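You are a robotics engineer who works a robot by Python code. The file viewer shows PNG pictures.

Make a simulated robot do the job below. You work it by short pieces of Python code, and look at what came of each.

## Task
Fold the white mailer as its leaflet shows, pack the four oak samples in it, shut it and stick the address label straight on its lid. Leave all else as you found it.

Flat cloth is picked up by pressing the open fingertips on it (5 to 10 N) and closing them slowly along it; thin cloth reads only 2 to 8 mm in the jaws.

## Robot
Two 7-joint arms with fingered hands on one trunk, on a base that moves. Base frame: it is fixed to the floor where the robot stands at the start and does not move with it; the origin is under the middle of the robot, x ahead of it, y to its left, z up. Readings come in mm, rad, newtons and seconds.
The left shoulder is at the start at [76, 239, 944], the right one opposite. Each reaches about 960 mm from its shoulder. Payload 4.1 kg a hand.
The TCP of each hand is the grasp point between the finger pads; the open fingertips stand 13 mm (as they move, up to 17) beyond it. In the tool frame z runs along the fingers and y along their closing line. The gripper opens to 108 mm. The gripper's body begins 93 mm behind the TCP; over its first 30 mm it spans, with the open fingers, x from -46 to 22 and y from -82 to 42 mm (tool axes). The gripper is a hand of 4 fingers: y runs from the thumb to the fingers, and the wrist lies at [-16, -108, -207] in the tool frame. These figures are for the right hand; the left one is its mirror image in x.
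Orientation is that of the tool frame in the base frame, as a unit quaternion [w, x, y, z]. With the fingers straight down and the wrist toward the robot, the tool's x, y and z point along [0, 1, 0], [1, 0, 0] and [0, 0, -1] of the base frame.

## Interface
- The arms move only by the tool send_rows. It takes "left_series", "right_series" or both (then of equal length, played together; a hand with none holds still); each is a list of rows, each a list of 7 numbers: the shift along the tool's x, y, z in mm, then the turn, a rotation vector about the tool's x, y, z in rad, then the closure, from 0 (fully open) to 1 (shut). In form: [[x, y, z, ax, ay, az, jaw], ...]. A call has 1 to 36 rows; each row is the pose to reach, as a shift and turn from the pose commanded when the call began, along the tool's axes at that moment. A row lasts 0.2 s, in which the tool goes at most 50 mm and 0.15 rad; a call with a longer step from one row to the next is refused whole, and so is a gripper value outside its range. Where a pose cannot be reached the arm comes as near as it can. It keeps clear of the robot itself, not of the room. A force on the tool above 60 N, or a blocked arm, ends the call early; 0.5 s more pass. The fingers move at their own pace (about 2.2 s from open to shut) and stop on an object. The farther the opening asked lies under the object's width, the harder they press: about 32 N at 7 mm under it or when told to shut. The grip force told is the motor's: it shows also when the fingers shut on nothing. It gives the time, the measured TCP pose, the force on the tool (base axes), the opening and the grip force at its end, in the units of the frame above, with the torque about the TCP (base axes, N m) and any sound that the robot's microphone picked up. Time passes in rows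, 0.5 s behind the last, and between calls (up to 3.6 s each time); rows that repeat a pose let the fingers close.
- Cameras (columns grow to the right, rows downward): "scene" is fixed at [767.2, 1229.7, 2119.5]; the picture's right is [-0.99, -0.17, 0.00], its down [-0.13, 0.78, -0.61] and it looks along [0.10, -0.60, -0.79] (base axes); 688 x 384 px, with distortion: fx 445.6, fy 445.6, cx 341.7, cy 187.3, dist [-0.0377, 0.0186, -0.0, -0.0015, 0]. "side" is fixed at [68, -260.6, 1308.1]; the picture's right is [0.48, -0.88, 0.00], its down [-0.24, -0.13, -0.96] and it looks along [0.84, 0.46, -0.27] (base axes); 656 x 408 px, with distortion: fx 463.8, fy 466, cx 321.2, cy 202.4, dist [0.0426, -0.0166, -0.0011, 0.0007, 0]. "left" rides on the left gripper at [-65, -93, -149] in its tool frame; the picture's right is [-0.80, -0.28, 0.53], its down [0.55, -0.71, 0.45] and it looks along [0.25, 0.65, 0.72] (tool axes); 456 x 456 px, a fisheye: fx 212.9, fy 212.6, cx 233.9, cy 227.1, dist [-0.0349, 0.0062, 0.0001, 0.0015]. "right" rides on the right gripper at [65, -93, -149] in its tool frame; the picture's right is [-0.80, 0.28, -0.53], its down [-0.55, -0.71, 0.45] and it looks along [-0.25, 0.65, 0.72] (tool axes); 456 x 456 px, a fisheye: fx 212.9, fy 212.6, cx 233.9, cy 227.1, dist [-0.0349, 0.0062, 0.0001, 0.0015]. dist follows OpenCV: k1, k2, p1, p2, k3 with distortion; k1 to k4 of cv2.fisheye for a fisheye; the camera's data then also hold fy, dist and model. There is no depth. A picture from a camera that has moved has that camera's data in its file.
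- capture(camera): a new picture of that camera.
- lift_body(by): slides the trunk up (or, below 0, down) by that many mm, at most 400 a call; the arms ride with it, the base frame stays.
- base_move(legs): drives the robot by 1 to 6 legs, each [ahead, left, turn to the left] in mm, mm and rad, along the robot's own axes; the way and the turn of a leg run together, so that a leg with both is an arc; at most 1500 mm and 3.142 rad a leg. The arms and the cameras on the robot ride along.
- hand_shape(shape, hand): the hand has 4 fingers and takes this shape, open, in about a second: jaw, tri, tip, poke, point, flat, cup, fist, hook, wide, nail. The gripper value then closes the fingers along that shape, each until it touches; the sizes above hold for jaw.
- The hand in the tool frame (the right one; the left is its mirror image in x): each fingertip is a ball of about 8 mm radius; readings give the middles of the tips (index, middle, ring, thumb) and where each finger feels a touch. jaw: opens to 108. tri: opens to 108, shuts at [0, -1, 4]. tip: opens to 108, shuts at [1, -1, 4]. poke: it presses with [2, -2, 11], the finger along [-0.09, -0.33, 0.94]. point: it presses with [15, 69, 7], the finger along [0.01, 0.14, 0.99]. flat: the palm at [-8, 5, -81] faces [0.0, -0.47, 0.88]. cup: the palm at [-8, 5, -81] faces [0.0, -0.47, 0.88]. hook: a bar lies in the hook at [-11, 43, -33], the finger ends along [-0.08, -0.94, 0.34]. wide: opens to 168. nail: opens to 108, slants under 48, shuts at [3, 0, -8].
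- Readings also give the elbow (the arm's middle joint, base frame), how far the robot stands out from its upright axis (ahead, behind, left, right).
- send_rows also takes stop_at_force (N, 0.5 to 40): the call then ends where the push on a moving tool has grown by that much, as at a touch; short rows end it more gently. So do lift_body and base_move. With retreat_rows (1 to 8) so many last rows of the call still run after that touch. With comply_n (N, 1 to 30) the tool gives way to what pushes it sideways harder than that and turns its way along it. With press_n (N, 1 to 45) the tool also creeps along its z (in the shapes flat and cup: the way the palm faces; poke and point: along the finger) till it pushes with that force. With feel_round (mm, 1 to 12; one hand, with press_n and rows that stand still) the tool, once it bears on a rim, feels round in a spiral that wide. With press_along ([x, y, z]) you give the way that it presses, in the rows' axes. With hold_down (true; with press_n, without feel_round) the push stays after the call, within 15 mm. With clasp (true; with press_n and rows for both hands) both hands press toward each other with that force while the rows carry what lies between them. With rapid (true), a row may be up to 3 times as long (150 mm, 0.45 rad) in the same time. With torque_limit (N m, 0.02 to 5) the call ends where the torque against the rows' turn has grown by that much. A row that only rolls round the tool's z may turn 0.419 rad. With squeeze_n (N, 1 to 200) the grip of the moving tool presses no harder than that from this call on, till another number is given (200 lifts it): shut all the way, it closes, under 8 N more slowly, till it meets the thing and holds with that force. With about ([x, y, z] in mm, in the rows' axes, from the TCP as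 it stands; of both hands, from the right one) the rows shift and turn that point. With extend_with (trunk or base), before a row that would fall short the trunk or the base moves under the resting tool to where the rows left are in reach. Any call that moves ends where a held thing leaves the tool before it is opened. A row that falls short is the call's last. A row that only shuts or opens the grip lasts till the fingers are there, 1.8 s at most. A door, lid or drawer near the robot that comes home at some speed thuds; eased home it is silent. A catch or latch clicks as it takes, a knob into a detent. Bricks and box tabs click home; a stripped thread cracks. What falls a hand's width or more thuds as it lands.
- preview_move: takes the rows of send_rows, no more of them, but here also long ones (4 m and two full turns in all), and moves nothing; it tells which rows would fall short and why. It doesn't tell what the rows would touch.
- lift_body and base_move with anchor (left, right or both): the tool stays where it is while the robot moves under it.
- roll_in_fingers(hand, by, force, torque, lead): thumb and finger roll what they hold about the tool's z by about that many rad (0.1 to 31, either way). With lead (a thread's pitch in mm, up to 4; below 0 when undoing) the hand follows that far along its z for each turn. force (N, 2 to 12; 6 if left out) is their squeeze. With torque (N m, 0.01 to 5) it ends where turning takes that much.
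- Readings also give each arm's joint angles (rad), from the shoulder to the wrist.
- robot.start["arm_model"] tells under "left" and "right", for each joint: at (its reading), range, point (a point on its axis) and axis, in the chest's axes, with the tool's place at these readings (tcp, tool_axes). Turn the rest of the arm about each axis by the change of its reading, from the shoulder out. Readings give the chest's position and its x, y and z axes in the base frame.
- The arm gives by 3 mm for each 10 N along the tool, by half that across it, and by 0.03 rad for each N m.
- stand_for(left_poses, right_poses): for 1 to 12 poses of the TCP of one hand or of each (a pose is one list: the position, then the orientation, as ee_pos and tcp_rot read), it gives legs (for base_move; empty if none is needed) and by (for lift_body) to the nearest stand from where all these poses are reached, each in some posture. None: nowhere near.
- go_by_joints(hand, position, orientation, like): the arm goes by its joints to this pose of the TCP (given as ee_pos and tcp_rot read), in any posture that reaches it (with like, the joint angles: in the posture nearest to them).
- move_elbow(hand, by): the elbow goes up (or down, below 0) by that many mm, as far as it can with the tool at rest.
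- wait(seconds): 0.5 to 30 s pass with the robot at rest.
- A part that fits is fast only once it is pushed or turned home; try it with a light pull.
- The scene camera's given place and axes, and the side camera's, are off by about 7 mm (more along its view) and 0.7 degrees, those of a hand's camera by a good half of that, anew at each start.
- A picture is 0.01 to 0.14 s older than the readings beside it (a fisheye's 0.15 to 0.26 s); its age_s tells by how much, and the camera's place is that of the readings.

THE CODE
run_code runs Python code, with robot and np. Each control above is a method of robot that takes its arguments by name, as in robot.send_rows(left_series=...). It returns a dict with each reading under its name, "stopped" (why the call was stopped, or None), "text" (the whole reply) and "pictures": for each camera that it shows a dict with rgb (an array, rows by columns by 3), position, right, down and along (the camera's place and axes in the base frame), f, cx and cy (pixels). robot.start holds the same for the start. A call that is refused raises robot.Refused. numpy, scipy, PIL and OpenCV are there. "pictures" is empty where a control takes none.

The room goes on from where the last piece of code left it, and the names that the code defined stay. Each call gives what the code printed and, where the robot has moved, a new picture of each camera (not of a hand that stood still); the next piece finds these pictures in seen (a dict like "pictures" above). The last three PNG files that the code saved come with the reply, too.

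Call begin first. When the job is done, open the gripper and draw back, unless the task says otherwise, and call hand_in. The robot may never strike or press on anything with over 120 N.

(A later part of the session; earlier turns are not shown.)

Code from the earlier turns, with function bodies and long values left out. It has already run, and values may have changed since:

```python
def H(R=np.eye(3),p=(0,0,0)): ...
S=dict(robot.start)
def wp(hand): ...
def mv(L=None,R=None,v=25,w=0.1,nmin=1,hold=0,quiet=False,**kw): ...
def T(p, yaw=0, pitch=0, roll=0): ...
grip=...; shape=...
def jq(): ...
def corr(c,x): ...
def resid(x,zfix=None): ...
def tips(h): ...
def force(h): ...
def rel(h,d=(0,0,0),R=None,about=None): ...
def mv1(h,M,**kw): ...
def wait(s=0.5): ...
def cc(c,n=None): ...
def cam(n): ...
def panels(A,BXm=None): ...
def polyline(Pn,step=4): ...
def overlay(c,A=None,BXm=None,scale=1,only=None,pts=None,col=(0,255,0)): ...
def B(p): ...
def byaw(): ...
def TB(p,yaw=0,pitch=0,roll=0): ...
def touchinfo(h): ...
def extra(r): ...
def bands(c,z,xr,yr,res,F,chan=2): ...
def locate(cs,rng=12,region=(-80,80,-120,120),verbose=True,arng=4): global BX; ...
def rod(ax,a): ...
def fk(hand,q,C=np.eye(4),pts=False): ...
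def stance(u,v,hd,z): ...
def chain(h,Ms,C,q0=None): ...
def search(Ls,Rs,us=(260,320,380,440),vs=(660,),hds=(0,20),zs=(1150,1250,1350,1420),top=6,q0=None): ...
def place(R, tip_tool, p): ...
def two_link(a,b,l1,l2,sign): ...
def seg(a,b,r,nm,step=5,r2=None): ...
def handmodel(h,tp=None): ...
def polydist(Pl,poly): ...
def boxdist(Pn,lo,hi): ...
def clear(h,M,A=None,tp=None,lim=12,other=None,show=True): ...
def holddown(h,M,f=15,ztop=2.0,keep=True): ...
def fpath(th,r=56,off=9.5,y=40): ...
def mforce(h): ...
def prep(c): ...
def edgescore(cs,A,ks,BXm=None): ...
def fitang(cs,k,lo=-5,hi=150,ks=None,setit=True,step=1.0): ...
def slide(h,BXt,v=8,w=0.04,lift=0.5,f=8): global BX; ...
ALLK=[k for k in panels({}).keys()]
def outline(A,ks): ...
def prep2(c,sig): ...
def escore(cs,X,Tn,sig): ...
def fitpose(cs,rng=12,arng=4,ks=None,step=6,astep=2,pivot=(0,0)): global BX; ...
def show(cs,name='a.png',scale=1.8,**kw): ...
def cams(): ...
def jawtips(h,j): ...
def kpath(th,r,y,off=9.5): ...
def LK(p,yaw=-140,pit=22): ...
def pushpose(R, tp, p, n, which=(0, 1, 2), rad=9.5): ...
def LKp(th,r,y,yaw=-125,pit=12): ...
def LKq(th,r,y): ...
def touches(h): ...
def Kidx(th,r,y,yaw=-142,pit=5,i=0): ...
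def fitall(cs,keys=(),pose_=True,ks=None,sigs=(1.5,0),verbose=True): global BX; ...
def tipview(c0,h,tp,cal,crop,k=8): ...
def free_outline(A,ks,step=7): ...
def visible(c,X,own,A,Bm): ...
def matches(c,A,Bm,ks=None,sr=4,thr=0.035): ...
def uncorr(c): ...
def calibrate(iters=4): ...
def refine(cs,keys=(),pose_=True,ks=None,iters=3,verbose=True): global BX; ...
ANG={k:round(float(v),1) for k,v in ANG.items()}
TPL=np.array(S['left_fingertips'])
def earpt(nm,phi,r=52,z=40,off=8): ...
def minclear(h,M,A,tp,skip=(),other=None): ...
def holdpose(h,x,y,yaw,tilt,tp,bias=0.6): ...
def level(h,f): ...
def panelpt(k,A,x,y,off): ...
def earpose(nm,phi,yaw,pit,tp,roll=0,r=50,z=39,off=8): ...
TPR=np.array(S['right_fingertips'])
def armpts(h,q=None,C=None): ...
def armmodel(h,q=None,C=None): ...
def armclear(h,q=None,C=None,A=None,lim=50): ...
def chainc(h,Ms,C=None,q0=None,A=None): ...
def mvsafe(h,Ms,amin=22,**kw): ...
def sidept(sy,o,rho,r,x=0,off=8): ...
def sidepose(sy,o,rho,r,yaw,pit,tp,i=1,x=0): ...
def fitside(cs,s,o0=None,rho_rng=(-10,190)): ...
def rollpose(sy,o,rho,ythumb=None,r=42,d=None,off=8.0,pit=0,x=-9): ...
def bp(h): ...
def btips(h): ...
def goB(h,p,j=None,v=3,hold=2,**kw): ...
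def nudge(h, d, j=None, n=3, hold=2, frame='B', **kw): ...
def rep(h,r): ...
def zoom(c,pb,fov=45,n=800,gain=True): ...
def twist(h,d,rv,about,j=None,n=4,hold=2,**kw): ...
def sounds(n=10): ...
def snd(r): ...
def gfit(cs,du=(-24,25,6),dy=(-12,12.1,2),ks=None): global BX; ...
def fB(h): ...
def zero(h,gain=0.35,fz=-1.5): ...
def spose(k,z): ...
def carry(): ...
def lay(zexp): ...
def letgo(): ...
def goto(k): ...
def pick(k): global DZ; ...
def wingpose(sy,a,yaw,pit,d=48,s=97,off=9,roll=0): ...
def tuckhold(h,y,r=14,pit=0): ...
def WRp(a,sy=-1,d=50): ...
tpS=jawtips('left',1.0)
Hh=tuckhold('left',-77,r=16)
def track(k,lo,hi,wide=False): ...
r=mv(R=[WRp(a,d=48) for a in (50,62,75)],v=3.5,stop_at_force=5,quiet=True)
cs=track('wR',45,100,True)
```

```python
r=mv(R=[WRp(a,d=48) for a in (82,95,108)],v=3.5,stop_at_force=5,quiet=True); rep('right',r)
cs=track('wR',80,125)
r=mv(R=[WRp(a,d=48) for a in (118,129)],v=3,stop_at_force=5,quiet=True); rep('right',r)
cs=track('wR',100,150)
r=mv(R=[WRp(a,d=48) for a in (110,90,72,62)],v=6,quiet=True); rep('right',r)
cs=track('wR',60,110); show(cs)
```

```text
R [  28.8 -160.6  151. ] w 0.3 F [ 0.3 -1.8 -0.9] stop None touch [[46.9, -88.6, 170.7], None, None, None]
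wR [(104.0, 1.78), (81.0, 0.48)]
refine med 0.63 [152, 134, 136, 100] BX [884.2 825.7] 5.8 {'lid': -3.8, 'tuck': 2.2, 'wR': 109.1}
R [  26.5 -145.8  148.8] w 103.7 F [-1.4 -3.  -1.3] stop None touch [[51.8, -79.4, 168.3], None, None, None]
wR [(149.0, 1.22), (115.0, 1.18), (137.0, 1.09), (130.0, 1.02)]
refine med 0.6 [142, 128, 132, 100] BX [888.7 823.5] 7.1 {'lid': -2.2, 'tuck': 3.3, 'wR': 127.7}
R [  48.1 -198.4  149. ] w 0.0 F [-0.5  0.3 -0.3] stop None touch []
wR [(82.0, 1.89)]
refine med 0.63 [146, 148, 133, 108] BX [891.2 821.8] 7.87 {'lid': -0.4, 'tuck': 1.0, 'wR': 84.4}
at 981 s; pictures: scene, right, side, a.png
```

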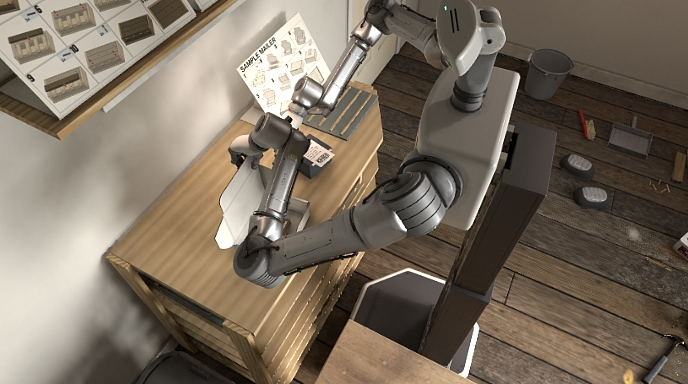

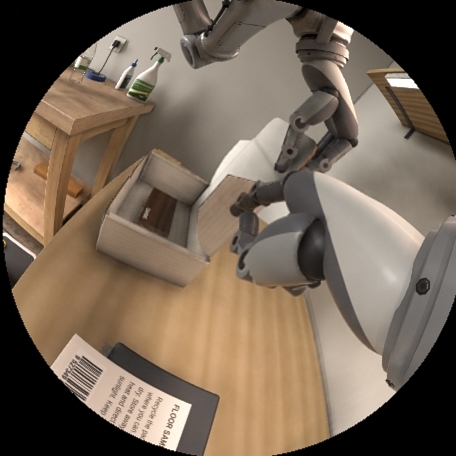

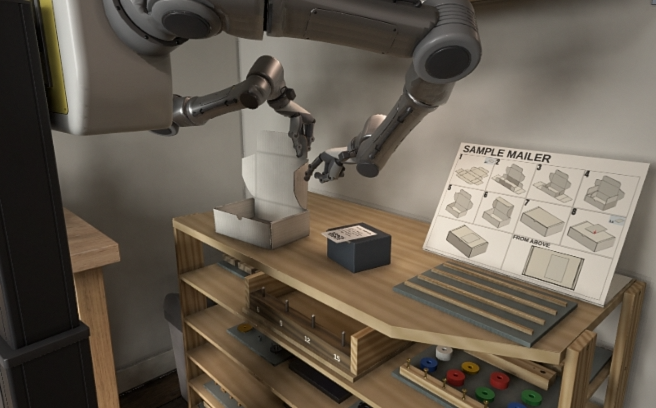

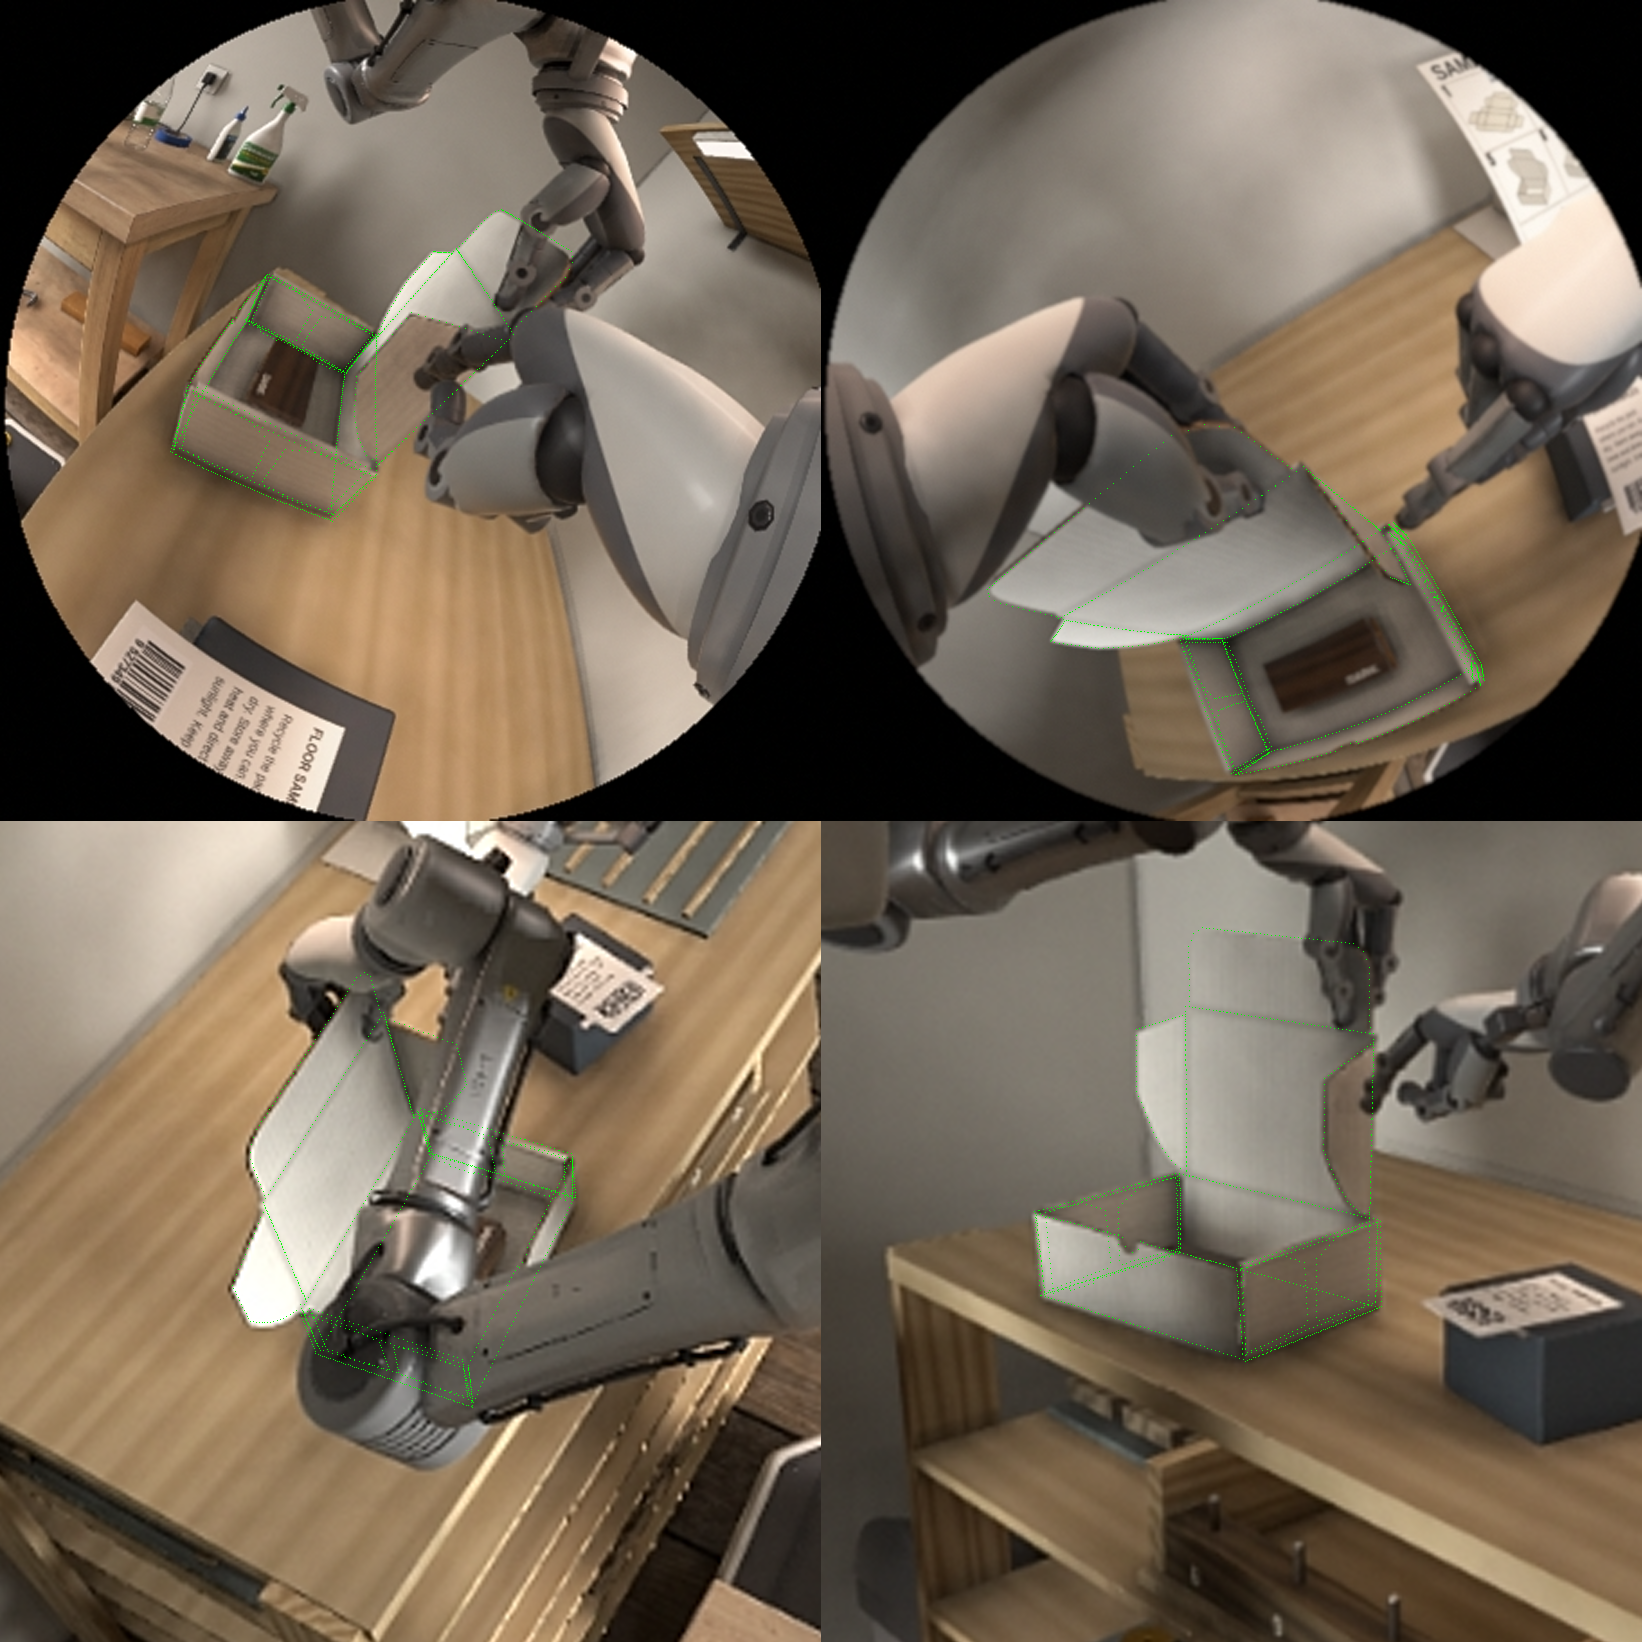

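```python
r=mv(R=[WRp(a,d=48) for a in (80,100,118,134)],v=4,stop_at_force=6,quiet=True); rep('right',r)
cs=cams(); ANG['wR']=130; refine(cs,['lid','tuck','wR'])
r=mv(R=[WRp(a,d=48) for a in (110,90,72,62)],v=6,quiet=True); rep('right',r)
cs=track('wR',70,110)
```

```text
R [  19.6 -141.3  148.5] w 103.8 F [-1.1 -2.6 -0.6] stop None touch [[46.8, -73.8, 167.6], None, None, None]
refine med 0.64 [144, 118, 133, 98] BX [890.4 821.6] 8.11 {'lid': -1.3, 'tuck': 3.6, 'wR': 133.3}
R [  48.4 -199.2  148.5] w 0.0 F [0.5 0.1 0. ] stop None touch []
wR [(91.0, 2.27), (72.0, 0.91)]
refine med 0.62 [153, 134, 136, 109] BX [891.8 821.2] 8.33 {'lid': -0.2, 'tuck': 1.7, 'wR': 91.9}
at 989 s; pictures: scene, right, side
```

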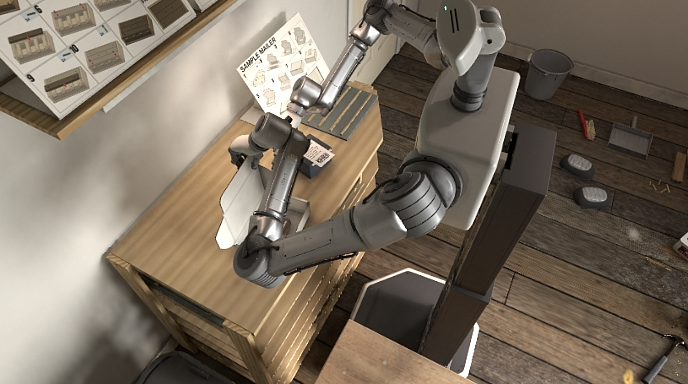

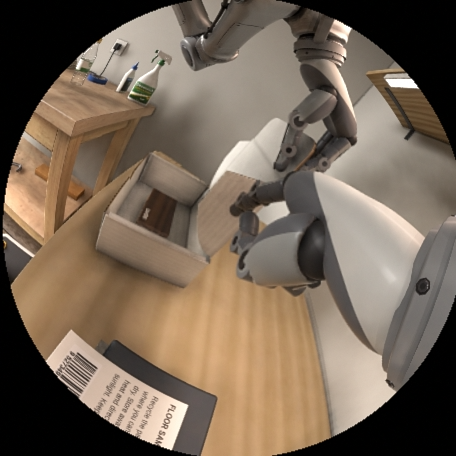

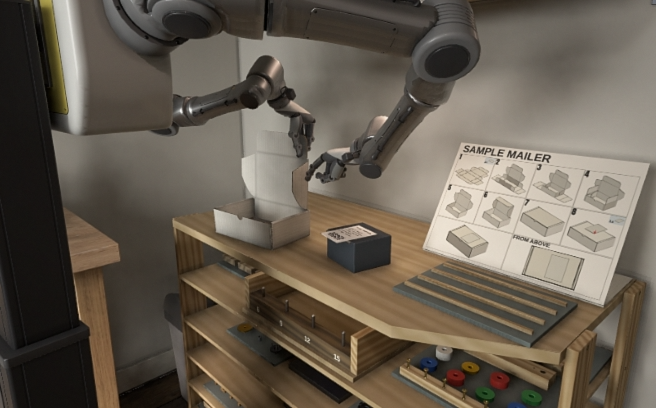

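```python
ok=mvsafe('right',[T([900,590,1030],55,10)],v=20)
r=grip('left',0.62,2); wait(0.8)
Ml=wp('left'); ok=mvsafe('left',[H(p=(0,0,85))@Ml,T([900,960,1185],-20)],v=22); jq()
cs=cams(); refine(cs,['lid','tuck','wR'])
HR=tuckhold('right',77,r=16)
WLs=[H(p=(0,45,5))@WRp(-16,1),WRp(-16,1),WRp(45,1),WRp(90,1),WRp(132,1)]
for C in (stance(386,652,5,1400),stance(425,655,5,1400)):
    chainc('left',[T([830,1080,1120],-55,10),T([920,1130,1040],-70,20)]+WLs,C); chainc('right',[T([880,680,1150],25),H(p=(0,0,85))@HR,HR],C); print()
```

```text
R p [ 897.5  589.7 1031.7] y [0.57 0.81 0.17] z [ 0.1   0.14 -0.98] F [-0.3  0.2 -0.2] w 0.0 g 0.1 point
  arm {} []
L p [ 902.4  958.9 1182.4] y [ 0.94 -0.34  0.01] z [ 0.01 -0.   -1.  ] F [ 0.1 -1.1 -0.2] w 41.3 g 0.1 jaw
  arm {} []
left [ 0.52  1.16 -0.48  2.4   0.96 -1.34  0.7 ] elbow [ 568. 1235. 1282.]
right [ 0.86  1.09 -1.51  2.24  0.21 -0.64  1.04] elbow [ 740.  147. 1302.]
chest [ 389.  652. 1403.]
refine med 0.61 [154, 138, 147, 116] BX [889.6 821.9] 8.4 {'lid': -1.2, 'tuck': 6.5, 'wR': 92.9}
[-0.07  1.28  0.06  2.15  1.77 -1.02 -0.63] 0.37 0.0 [ 423. 1263. 1290.] {}
[ 0.32  1.   -0.1   1.44  1.95 -1.4  -1.27] 0.6 0.0 [ 542. 1218. 1216.] {}
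[ 0.59  0.88 -0.3   1.13  1.93 -1.52 -1.47] 0.49 0.0 [ 633. 1180. 1221.] {}
[ 0.54  0.85 -0.32  1.27  1.91 -1.43 -1.37] 0.58 0.0 [ 623. 1176. 1205.] {}
[ 0.3   0.92 -0.21  1.61  1.87 -1.28 -1.19] 0.72 0.0 [ 543. 1199. 1187.] {}
[ 0.11  0.93 -0.19  1.92  1.68 -1.02 -0.89] 0.59 0.0 [ 481. 1203. 1174.] {}
[ 0.05  0.91 -0.28  2.09  1.34 -0.82 -0.52] 0.42 0.0 [ 461. 1194. 1160.] {}
[ 1.32  0.79 -1.53  2.43  0.62 -1.45  1.68] 0.08 0.0 [ 858.  286. 1381.] {}
[ 1.69  0.2  -1.57  1.65  0.99 -1.4   1.87] 0.6 0.0 [ 868.  542. 1448.] {}
[ 1.49  0.13 -1.59  1.57  0.79 -1.41  1.85] 0.53 0.0 [ 864.  542. 1362.] {}

[-0.23  1.27  0.19  2.24  1.77 -1.02 -0.63] 0.28 0.0 [ 422. 1263. 1292.] {}
[ 0.19  1.02 -0.03  1.57  1.97 -1.38 -1.25] 0.63 0.0 [ 540. 1228. 1213.] {}
[ 0.45  0.93 -0.25  1.32  1.95 -1.48 -1.41] 0.53 0.0 [ 627. 1201. 1211.] {}
[ 0.42  0.9  -0.27  1.45  1.92 -1.39 -1.32] 0.62 0.0 [ 620. 1195. 1197.] {}
[ 0.18  0.95 -0.16  1.74  1.88 -1.25 -1.17] 0.76 0.0 [ 543. 1211. 1186.] {}
[-0.    0.97 -0.15  2.03  1.68 -0.98 -0.88] 0.48 0.0 [ 482. 1213. 1180.] {}
[-0.06  0.94 -0.25  2.19  1.31 -0.79 -0.5 ] 0.32 0.0 [ 463. 1203. 1167.] {}
[ 1.36  0.77 -1.59  2.49  0.59 -1.51  1.79] 0.02 19.6 [ 901.  298. 1388.] {}
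[ 1.74  0.2  -1.6   1.77  1.01 -1.43  1.98] 0.58 0.0 [ 904.  548. 1463.] {}
[ 1.52  0.13 -1.62  1.69  0.8  -1.45  1.96] 0.53 0.0 [ 904.  547. 1372.] {}
at 998 s; pictures: scene, right, left, side
```

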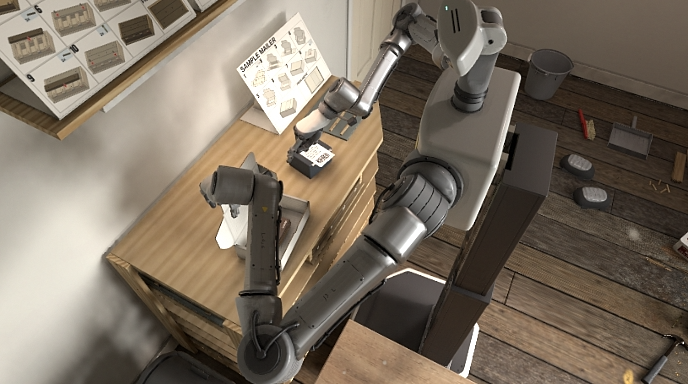

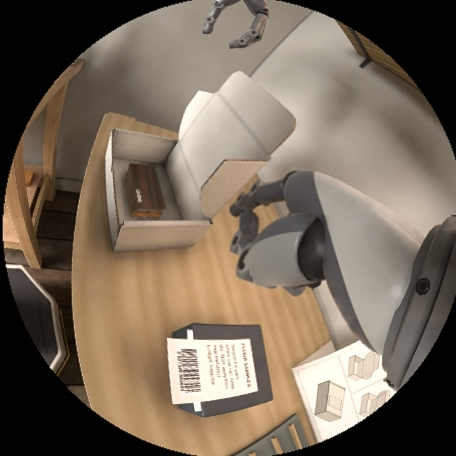

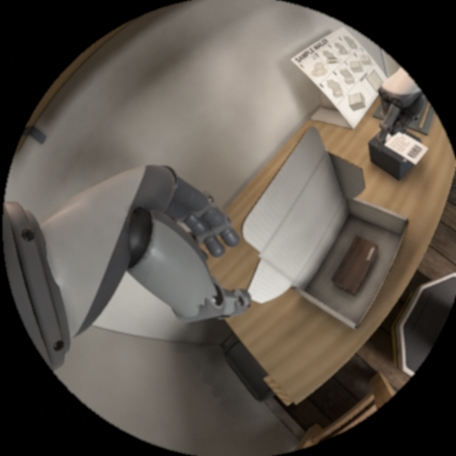

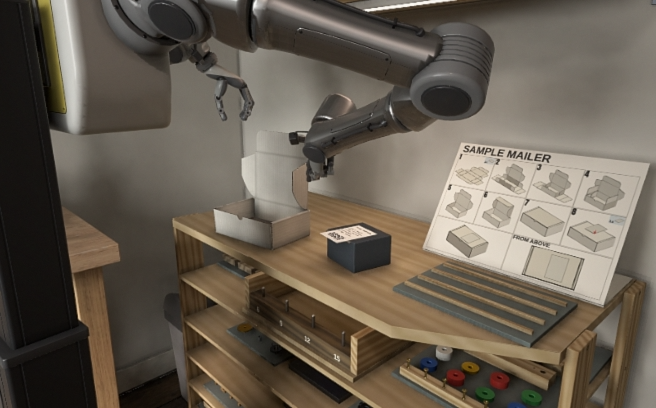

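```python
ANG.update(lid=-1.5,tuck=3.5,wR=91.5)
ok=mvsafe('left',[T([850,1080,1120],-55,10),T([900,1130,1040],-70,20)],v=25); jq()
shape('left','point'); shape('right','jaw')
RWay=[(T([985,590,1140],35),0.62),T([985,700,1188],15),H(p=(0,0,92))@tuckhold('right',77,r=16)]
chainc('right',[RWay[0][0]]+RWay[1:])
ok=mvsafe('right',RWay,v=22); jq()
cs=cams(); refine(cs,['lid','tuck']); print(btips('right').tolist(), panelpt('tuck',{},66,77,0))
```

```text
L p [ 899.1 1131.1 1040.3] y [ 0.33 -0.88  0.34] z [ 0.12 -0.32 -0.94] F [-0.1  0.5  0.2] w 41.3 g 0.1 jaw
  arm {} []
left [ 0.28  1.09 -0.18  1.5   2.05 -1.31 -1.3 ] elbow [ 513. 1236. 1241.]
right [ 0.86  1.09 -1.51  2.24  0.21 -0.64  1.04] elbow [ 739.  149. 1302.]
chest [ 389.  653. 1403.]
[ 1.1   1.03 -1.28  2.21  0.77 -1.08  1.06] 0.3 0.0 [ 796.  191. 1359.] {}
[ 1.45  0.75 -1.47  2.13  0.82 -1.37  1.64] 0.38 0.0 [ 866.  316. 1426.] {}
[ 1.7   0.2  -1.56  1.64  0.99 -1.39  1.85] 0.6 0.0 [ 864.  542. 1453.] {}
R p [ 965.2  913.  1182.6] y [ 0.99  0.14 -0.01] z [-0.01 -0.   -1.  ] F [ 0.5 -0.5  0.7] w 41.1 g 0.1 jaw
  arm {} []
left [ 0.28  1.09 -0.18  1.51  2.05 -1.3  -1.3 ] elbow [ 514. 1236. 1242.]
right [ 1.55  0.18 -1.41  1.63  0.87 -1.54  1.76] elbow [ 864.  533. 1401.]
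chest [ 389.  656. 1407.]
refine med 0.71 [162, 111, 177, 135] BX [891.8 823.6] 8.64 {'lid': 0.3, 'tuck': 0.9}
[[114.8, 85.5, 317.3], [115.3, 67.0, 316.9], [114.7, 50.5, 321.3], [56.6, 75.4, 318.7]] [ 83.62   77.    281.909]
at 1011 s; pictures: scene, right, left, side
```

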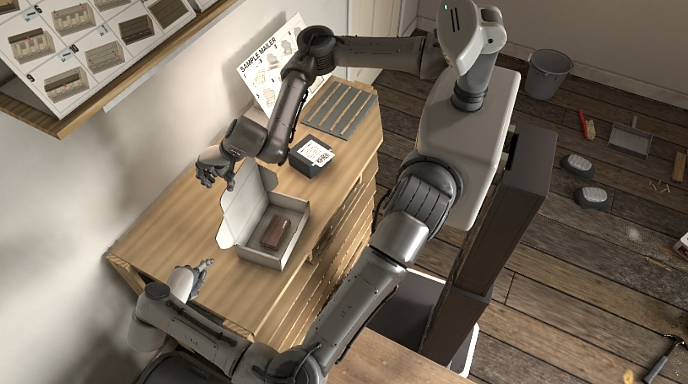

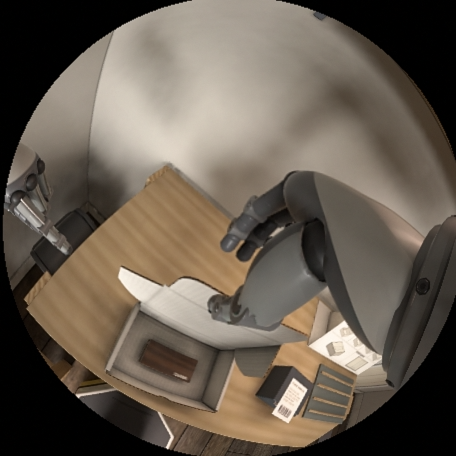

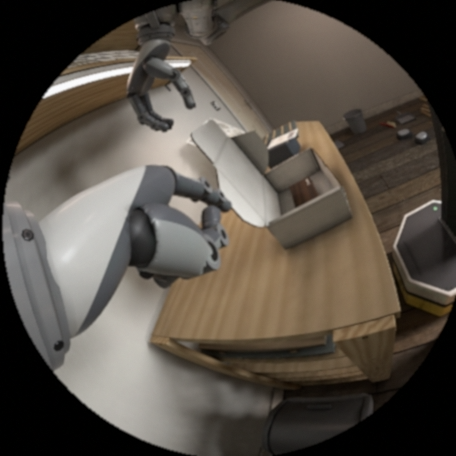

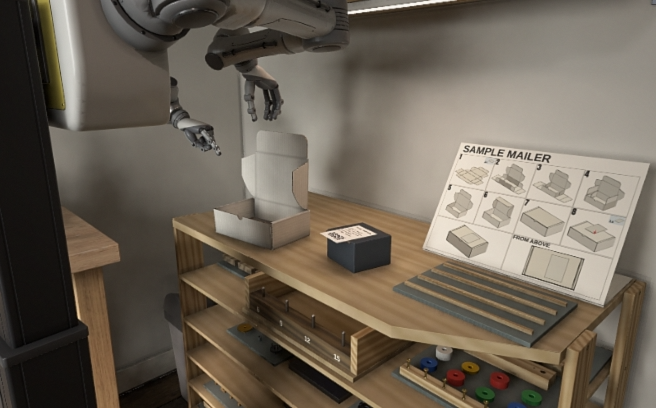

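```python
HR=tuckhold('right',77,r=16)
r=mv(R=[H(p=(0,0,70))@HR,HR],v=8,stop_at_force=4,quiet=True); rep('right',r)
r=grip('right',1.0,4,squeeze_n=32); rep('right',r)
cs=cams(); gfit(cs,du=(-16,17,4),dy=(-9,2.1,1.5)); refine(cs,['lid','tuck','wL'])
print(S['left_fingertips'])
way=[H(p=(0,50,5))@WRp(-16,1),WRp(-16,1)]
for M in way: clear('left',M,None,TPL,lim=25)
r=mv(L=way,v=12,stop_at_force=4,quiet=True); rep('left',r)
if not r['stopped']:
    r=mv(L=[WRp(a,1,d=48) for a in (0,15,30,45)],v=3.5,stop_at_force=6,quiet=True); rep('left',r)
    cs=track('wL',15,70,True)
    r=mv(L=[WRp(a,1,d=48) for a in (50,62,75)],v=3.5,stop_at_force=6,quiet=True); rep('left',r)
    cs=track('wL',45,100,True)
show(cs)
```

```text
R [ 83.7  75.  233.3] w 41.1 F [-0.3  1.  -0.7] stop None touch []
R [ 83.7  74.7 233.4] w 0.0 F [ 0.5 -0.6  0.5] stop None touch [[83.2, 83.7, 229.4], [81.2, 61.4, 230.0], [80.4, 48.4, 233.4], [78.8, 76.2, 230.8]]
[[1.7, -8.0, 4.0, -3.0], [1.7, -8.0, 4.0, -4.5], [1.69, -4.0, 4.0, -3.0], [1.68, -8.0, 8.0, -4.5]]
refine med 0.57 [130, 132, 158, 132] BX [884.9 827.7] 4.67 {'lid': 0.8, 'tuck': 2.7, 'wL': 1.6}
[[-15.3, 68.2, -0.4], [10.8, -7.2, -61.8], [27.7, -10.3, -67.4], [-10.9, 34.2, -29.2]]
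l {}
l {'idx-wL': 14.2}
L [115.4 212.5 144.3] w 0.0 F [-0.3  0.2 -0.7] stop None touch []
L [ 57.3 210.5 146.4] w 0.0 F [1.3 1.7 1.5] stop None touch [[47.8, 137.2, 166.3], None, None, None]
[[1.65, -8.0, -8.0, 6.0], [1.62, -12.0, -8.0, 6.0], [1.62, -8.0, -8.0, 8.0], [1.62, -12.0, -8.0, 8.0]]
wL [(24.0, 1.97), (15.0, 1.44), (39.0, 0.91), (69.0, 0.76)]
refine med 0.77 [127, 114, 153, 125] BX [877.2 817.2] 10.38 {'lid': -4.9, 'tuck': 24.9, 'wL': 30.2}
L [ 42.9 189.5 150.8] w 0.0 F [-0.3  1.8  0.7] stop None touch [[42.6, 115.6, 170.0], None, None, None]
[[1.7, 0.0, 0.0, 0.0], [1.66, 4.0, 0.0, 0.0], [1.66, 0.0, 0.0, -2.0], [1.66, 0.0, 4.0, 0.0]]
wL [(78.0, 2.12), (48.0, 0.97)]
refine med 0.86 [130, 104, 158, 128] BX [878.1 816.9] 9.9 {'lid': -5.0, 'tuck': 25.3, 'wL': 77.9}
at 1033 s; pictures: scene, right, left, side, a.png
```

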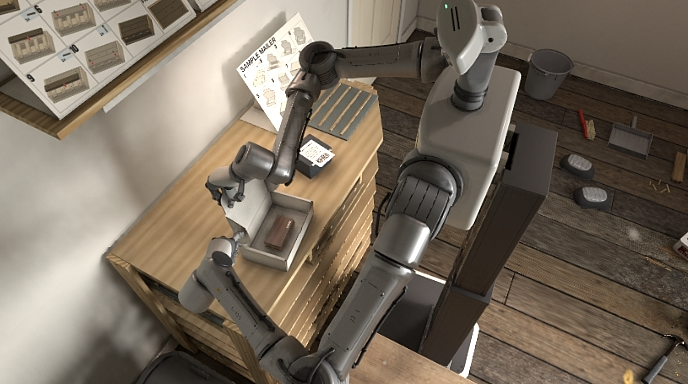

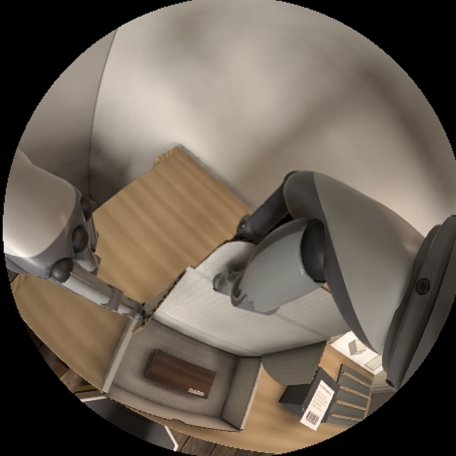

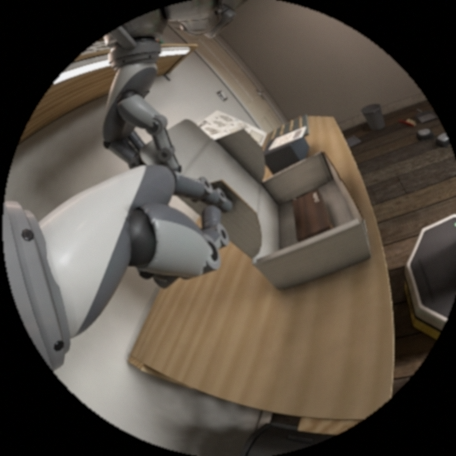

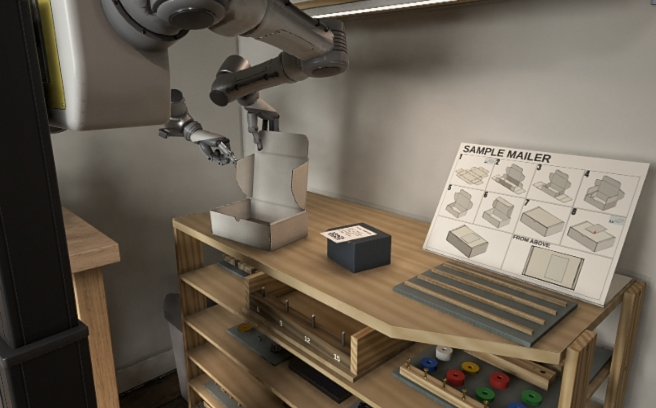

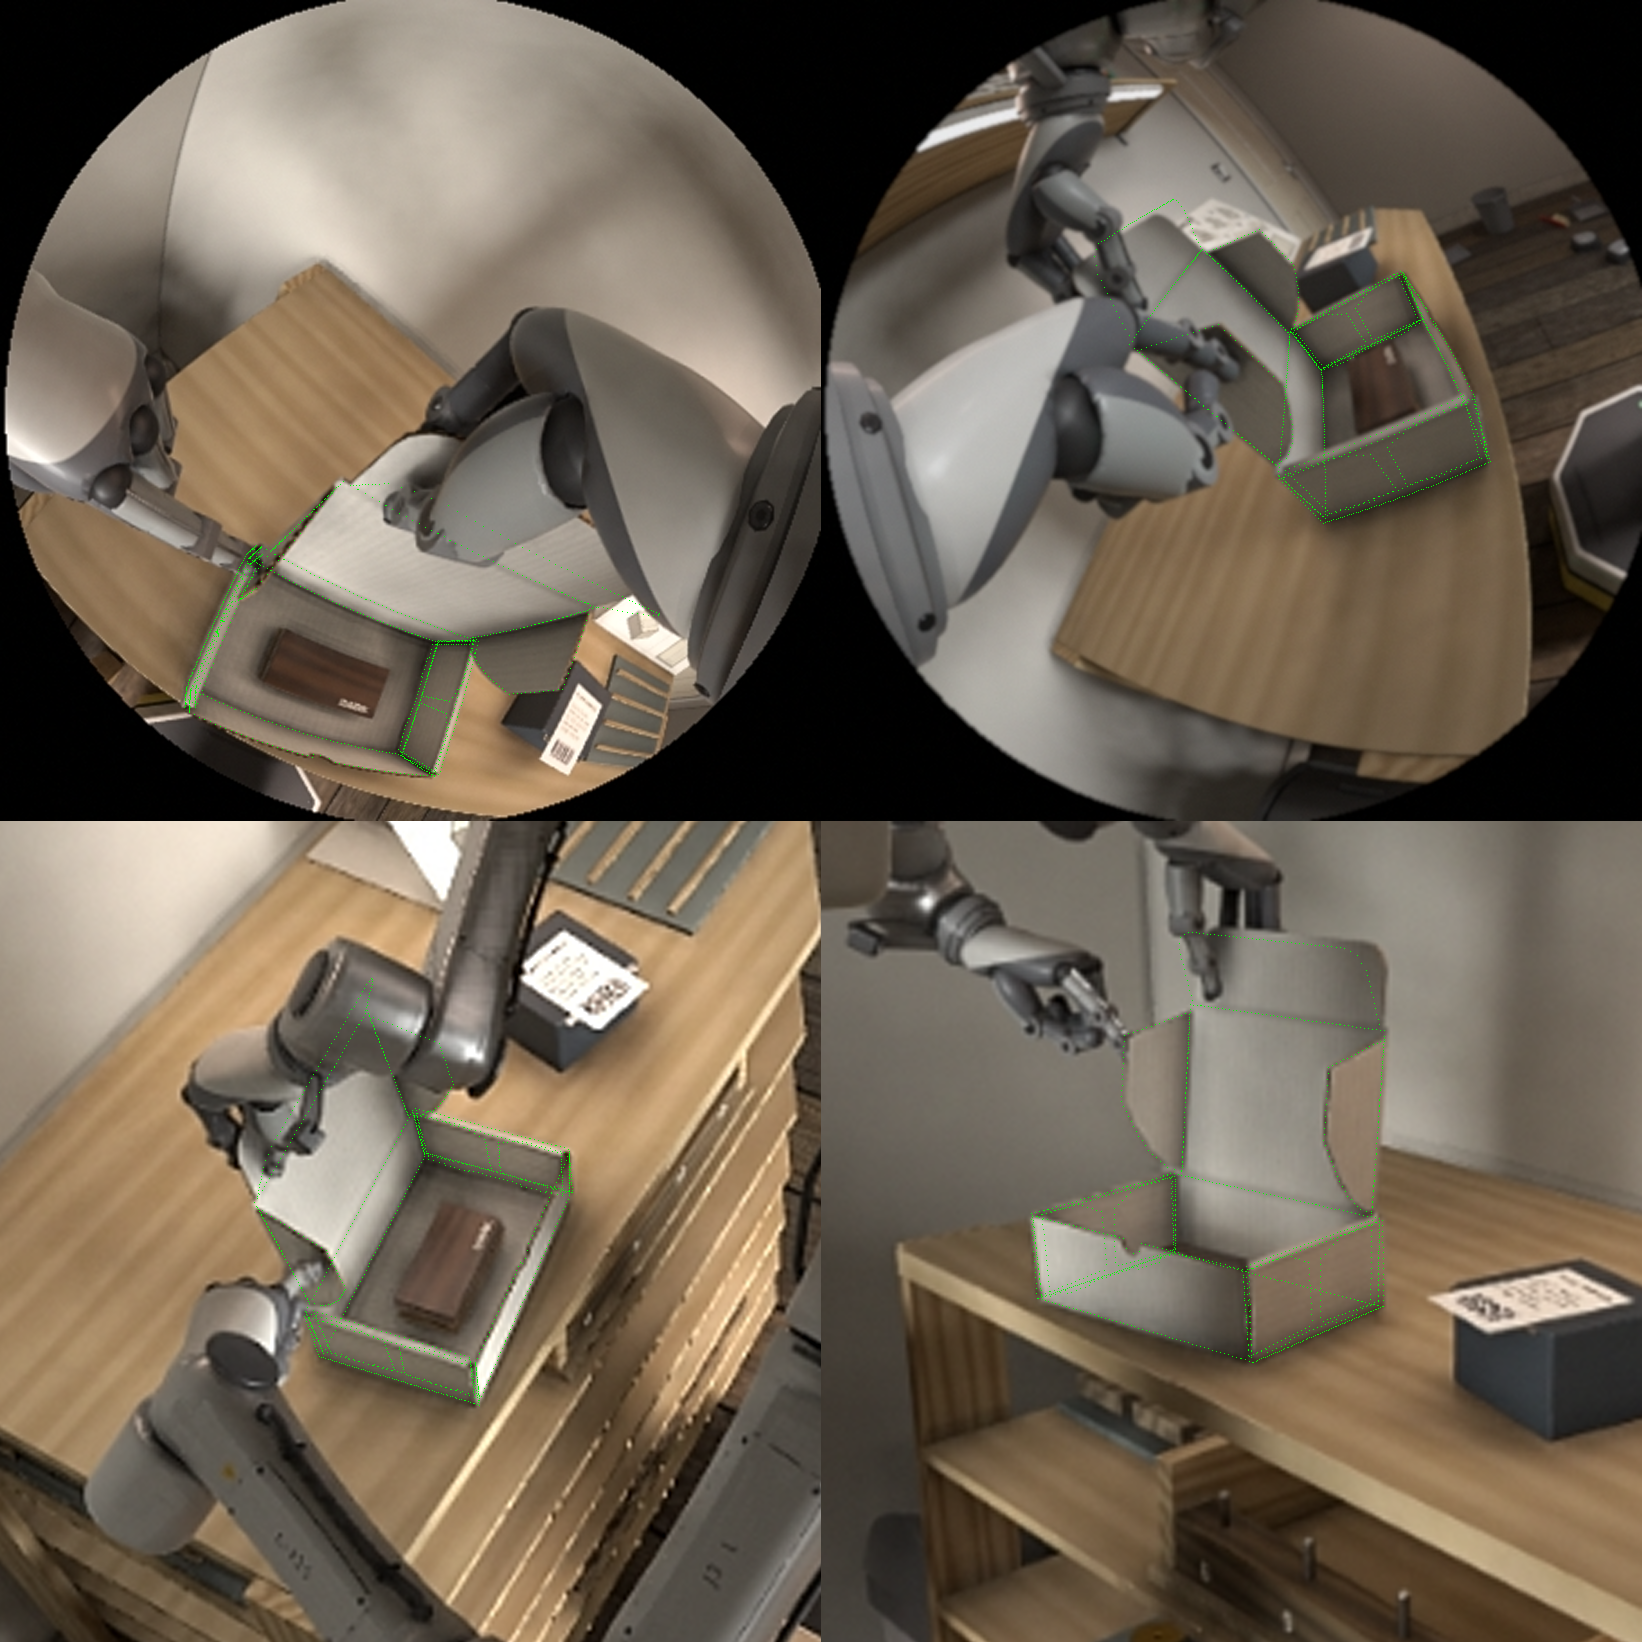

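```python
ANG['tuck']=2.5
r=mv(L=[WRp(a,1,d=48) for a in (82,95,108)],v=3.5,stop_at_force=6,quiet=True); rep('left',r)
cs=track('wL',85,125)
r=mv(L=[WRp(a,1,d=48) for a in (118,128)],v=3,stop_at_force=6,quiet=True); rep('left',r)
cs=cams(); ANG['wL']=127; refine(cs,['lid','tuck','wL'])
r=mv(L=[WRp(a,1,d=48) for a in (110,90,72,62)],v=6,quiet=True); rep('left',r)
cs=track('wL',65,110); show(cs)
```

```text
L [ 31.2 160.9 150.1] w 103.7 F [-1.2  2.5  0.5] stop None touch [[51.5, 91.3, 170.2], None, None, None]
wL [(114.0, 1.69), (124.0, 1.18)]
refine med 0.62 [137, 124, 157, 130] BX [878.5 819.7] 8.87 {'lid': -4.8, 'tuck': 4.2, 'wL': 112.3}
L [ 28.9 143.4 149.9] w 103.7 F [-1.6  1.6 -0.5] stop None touch [[54.6, 75.3, 170.9], None, None, None]
refine med 0.67 [128, 116, 161, 135] BX [881.4 819.9] 9.23 {'lid': -3.2, 'tuck': -0.9, 'wL': 132.3}
L [ 49.4 200.  148.9] w 103.7 F [ 0.2 -0.3 -0.6] stop None touch []
wL [(78.0, 1.62), (84.0, 1.57), (95.0, 1.36)]
refine med 0.71 [135, 133, 157, 127] BX [883.4 824.3] 6.28 {'lid': -2.0, 'tuck': -1.0, 'wL': 87.1}
at 1040 s; pictures: scene, left, side, a.png
```

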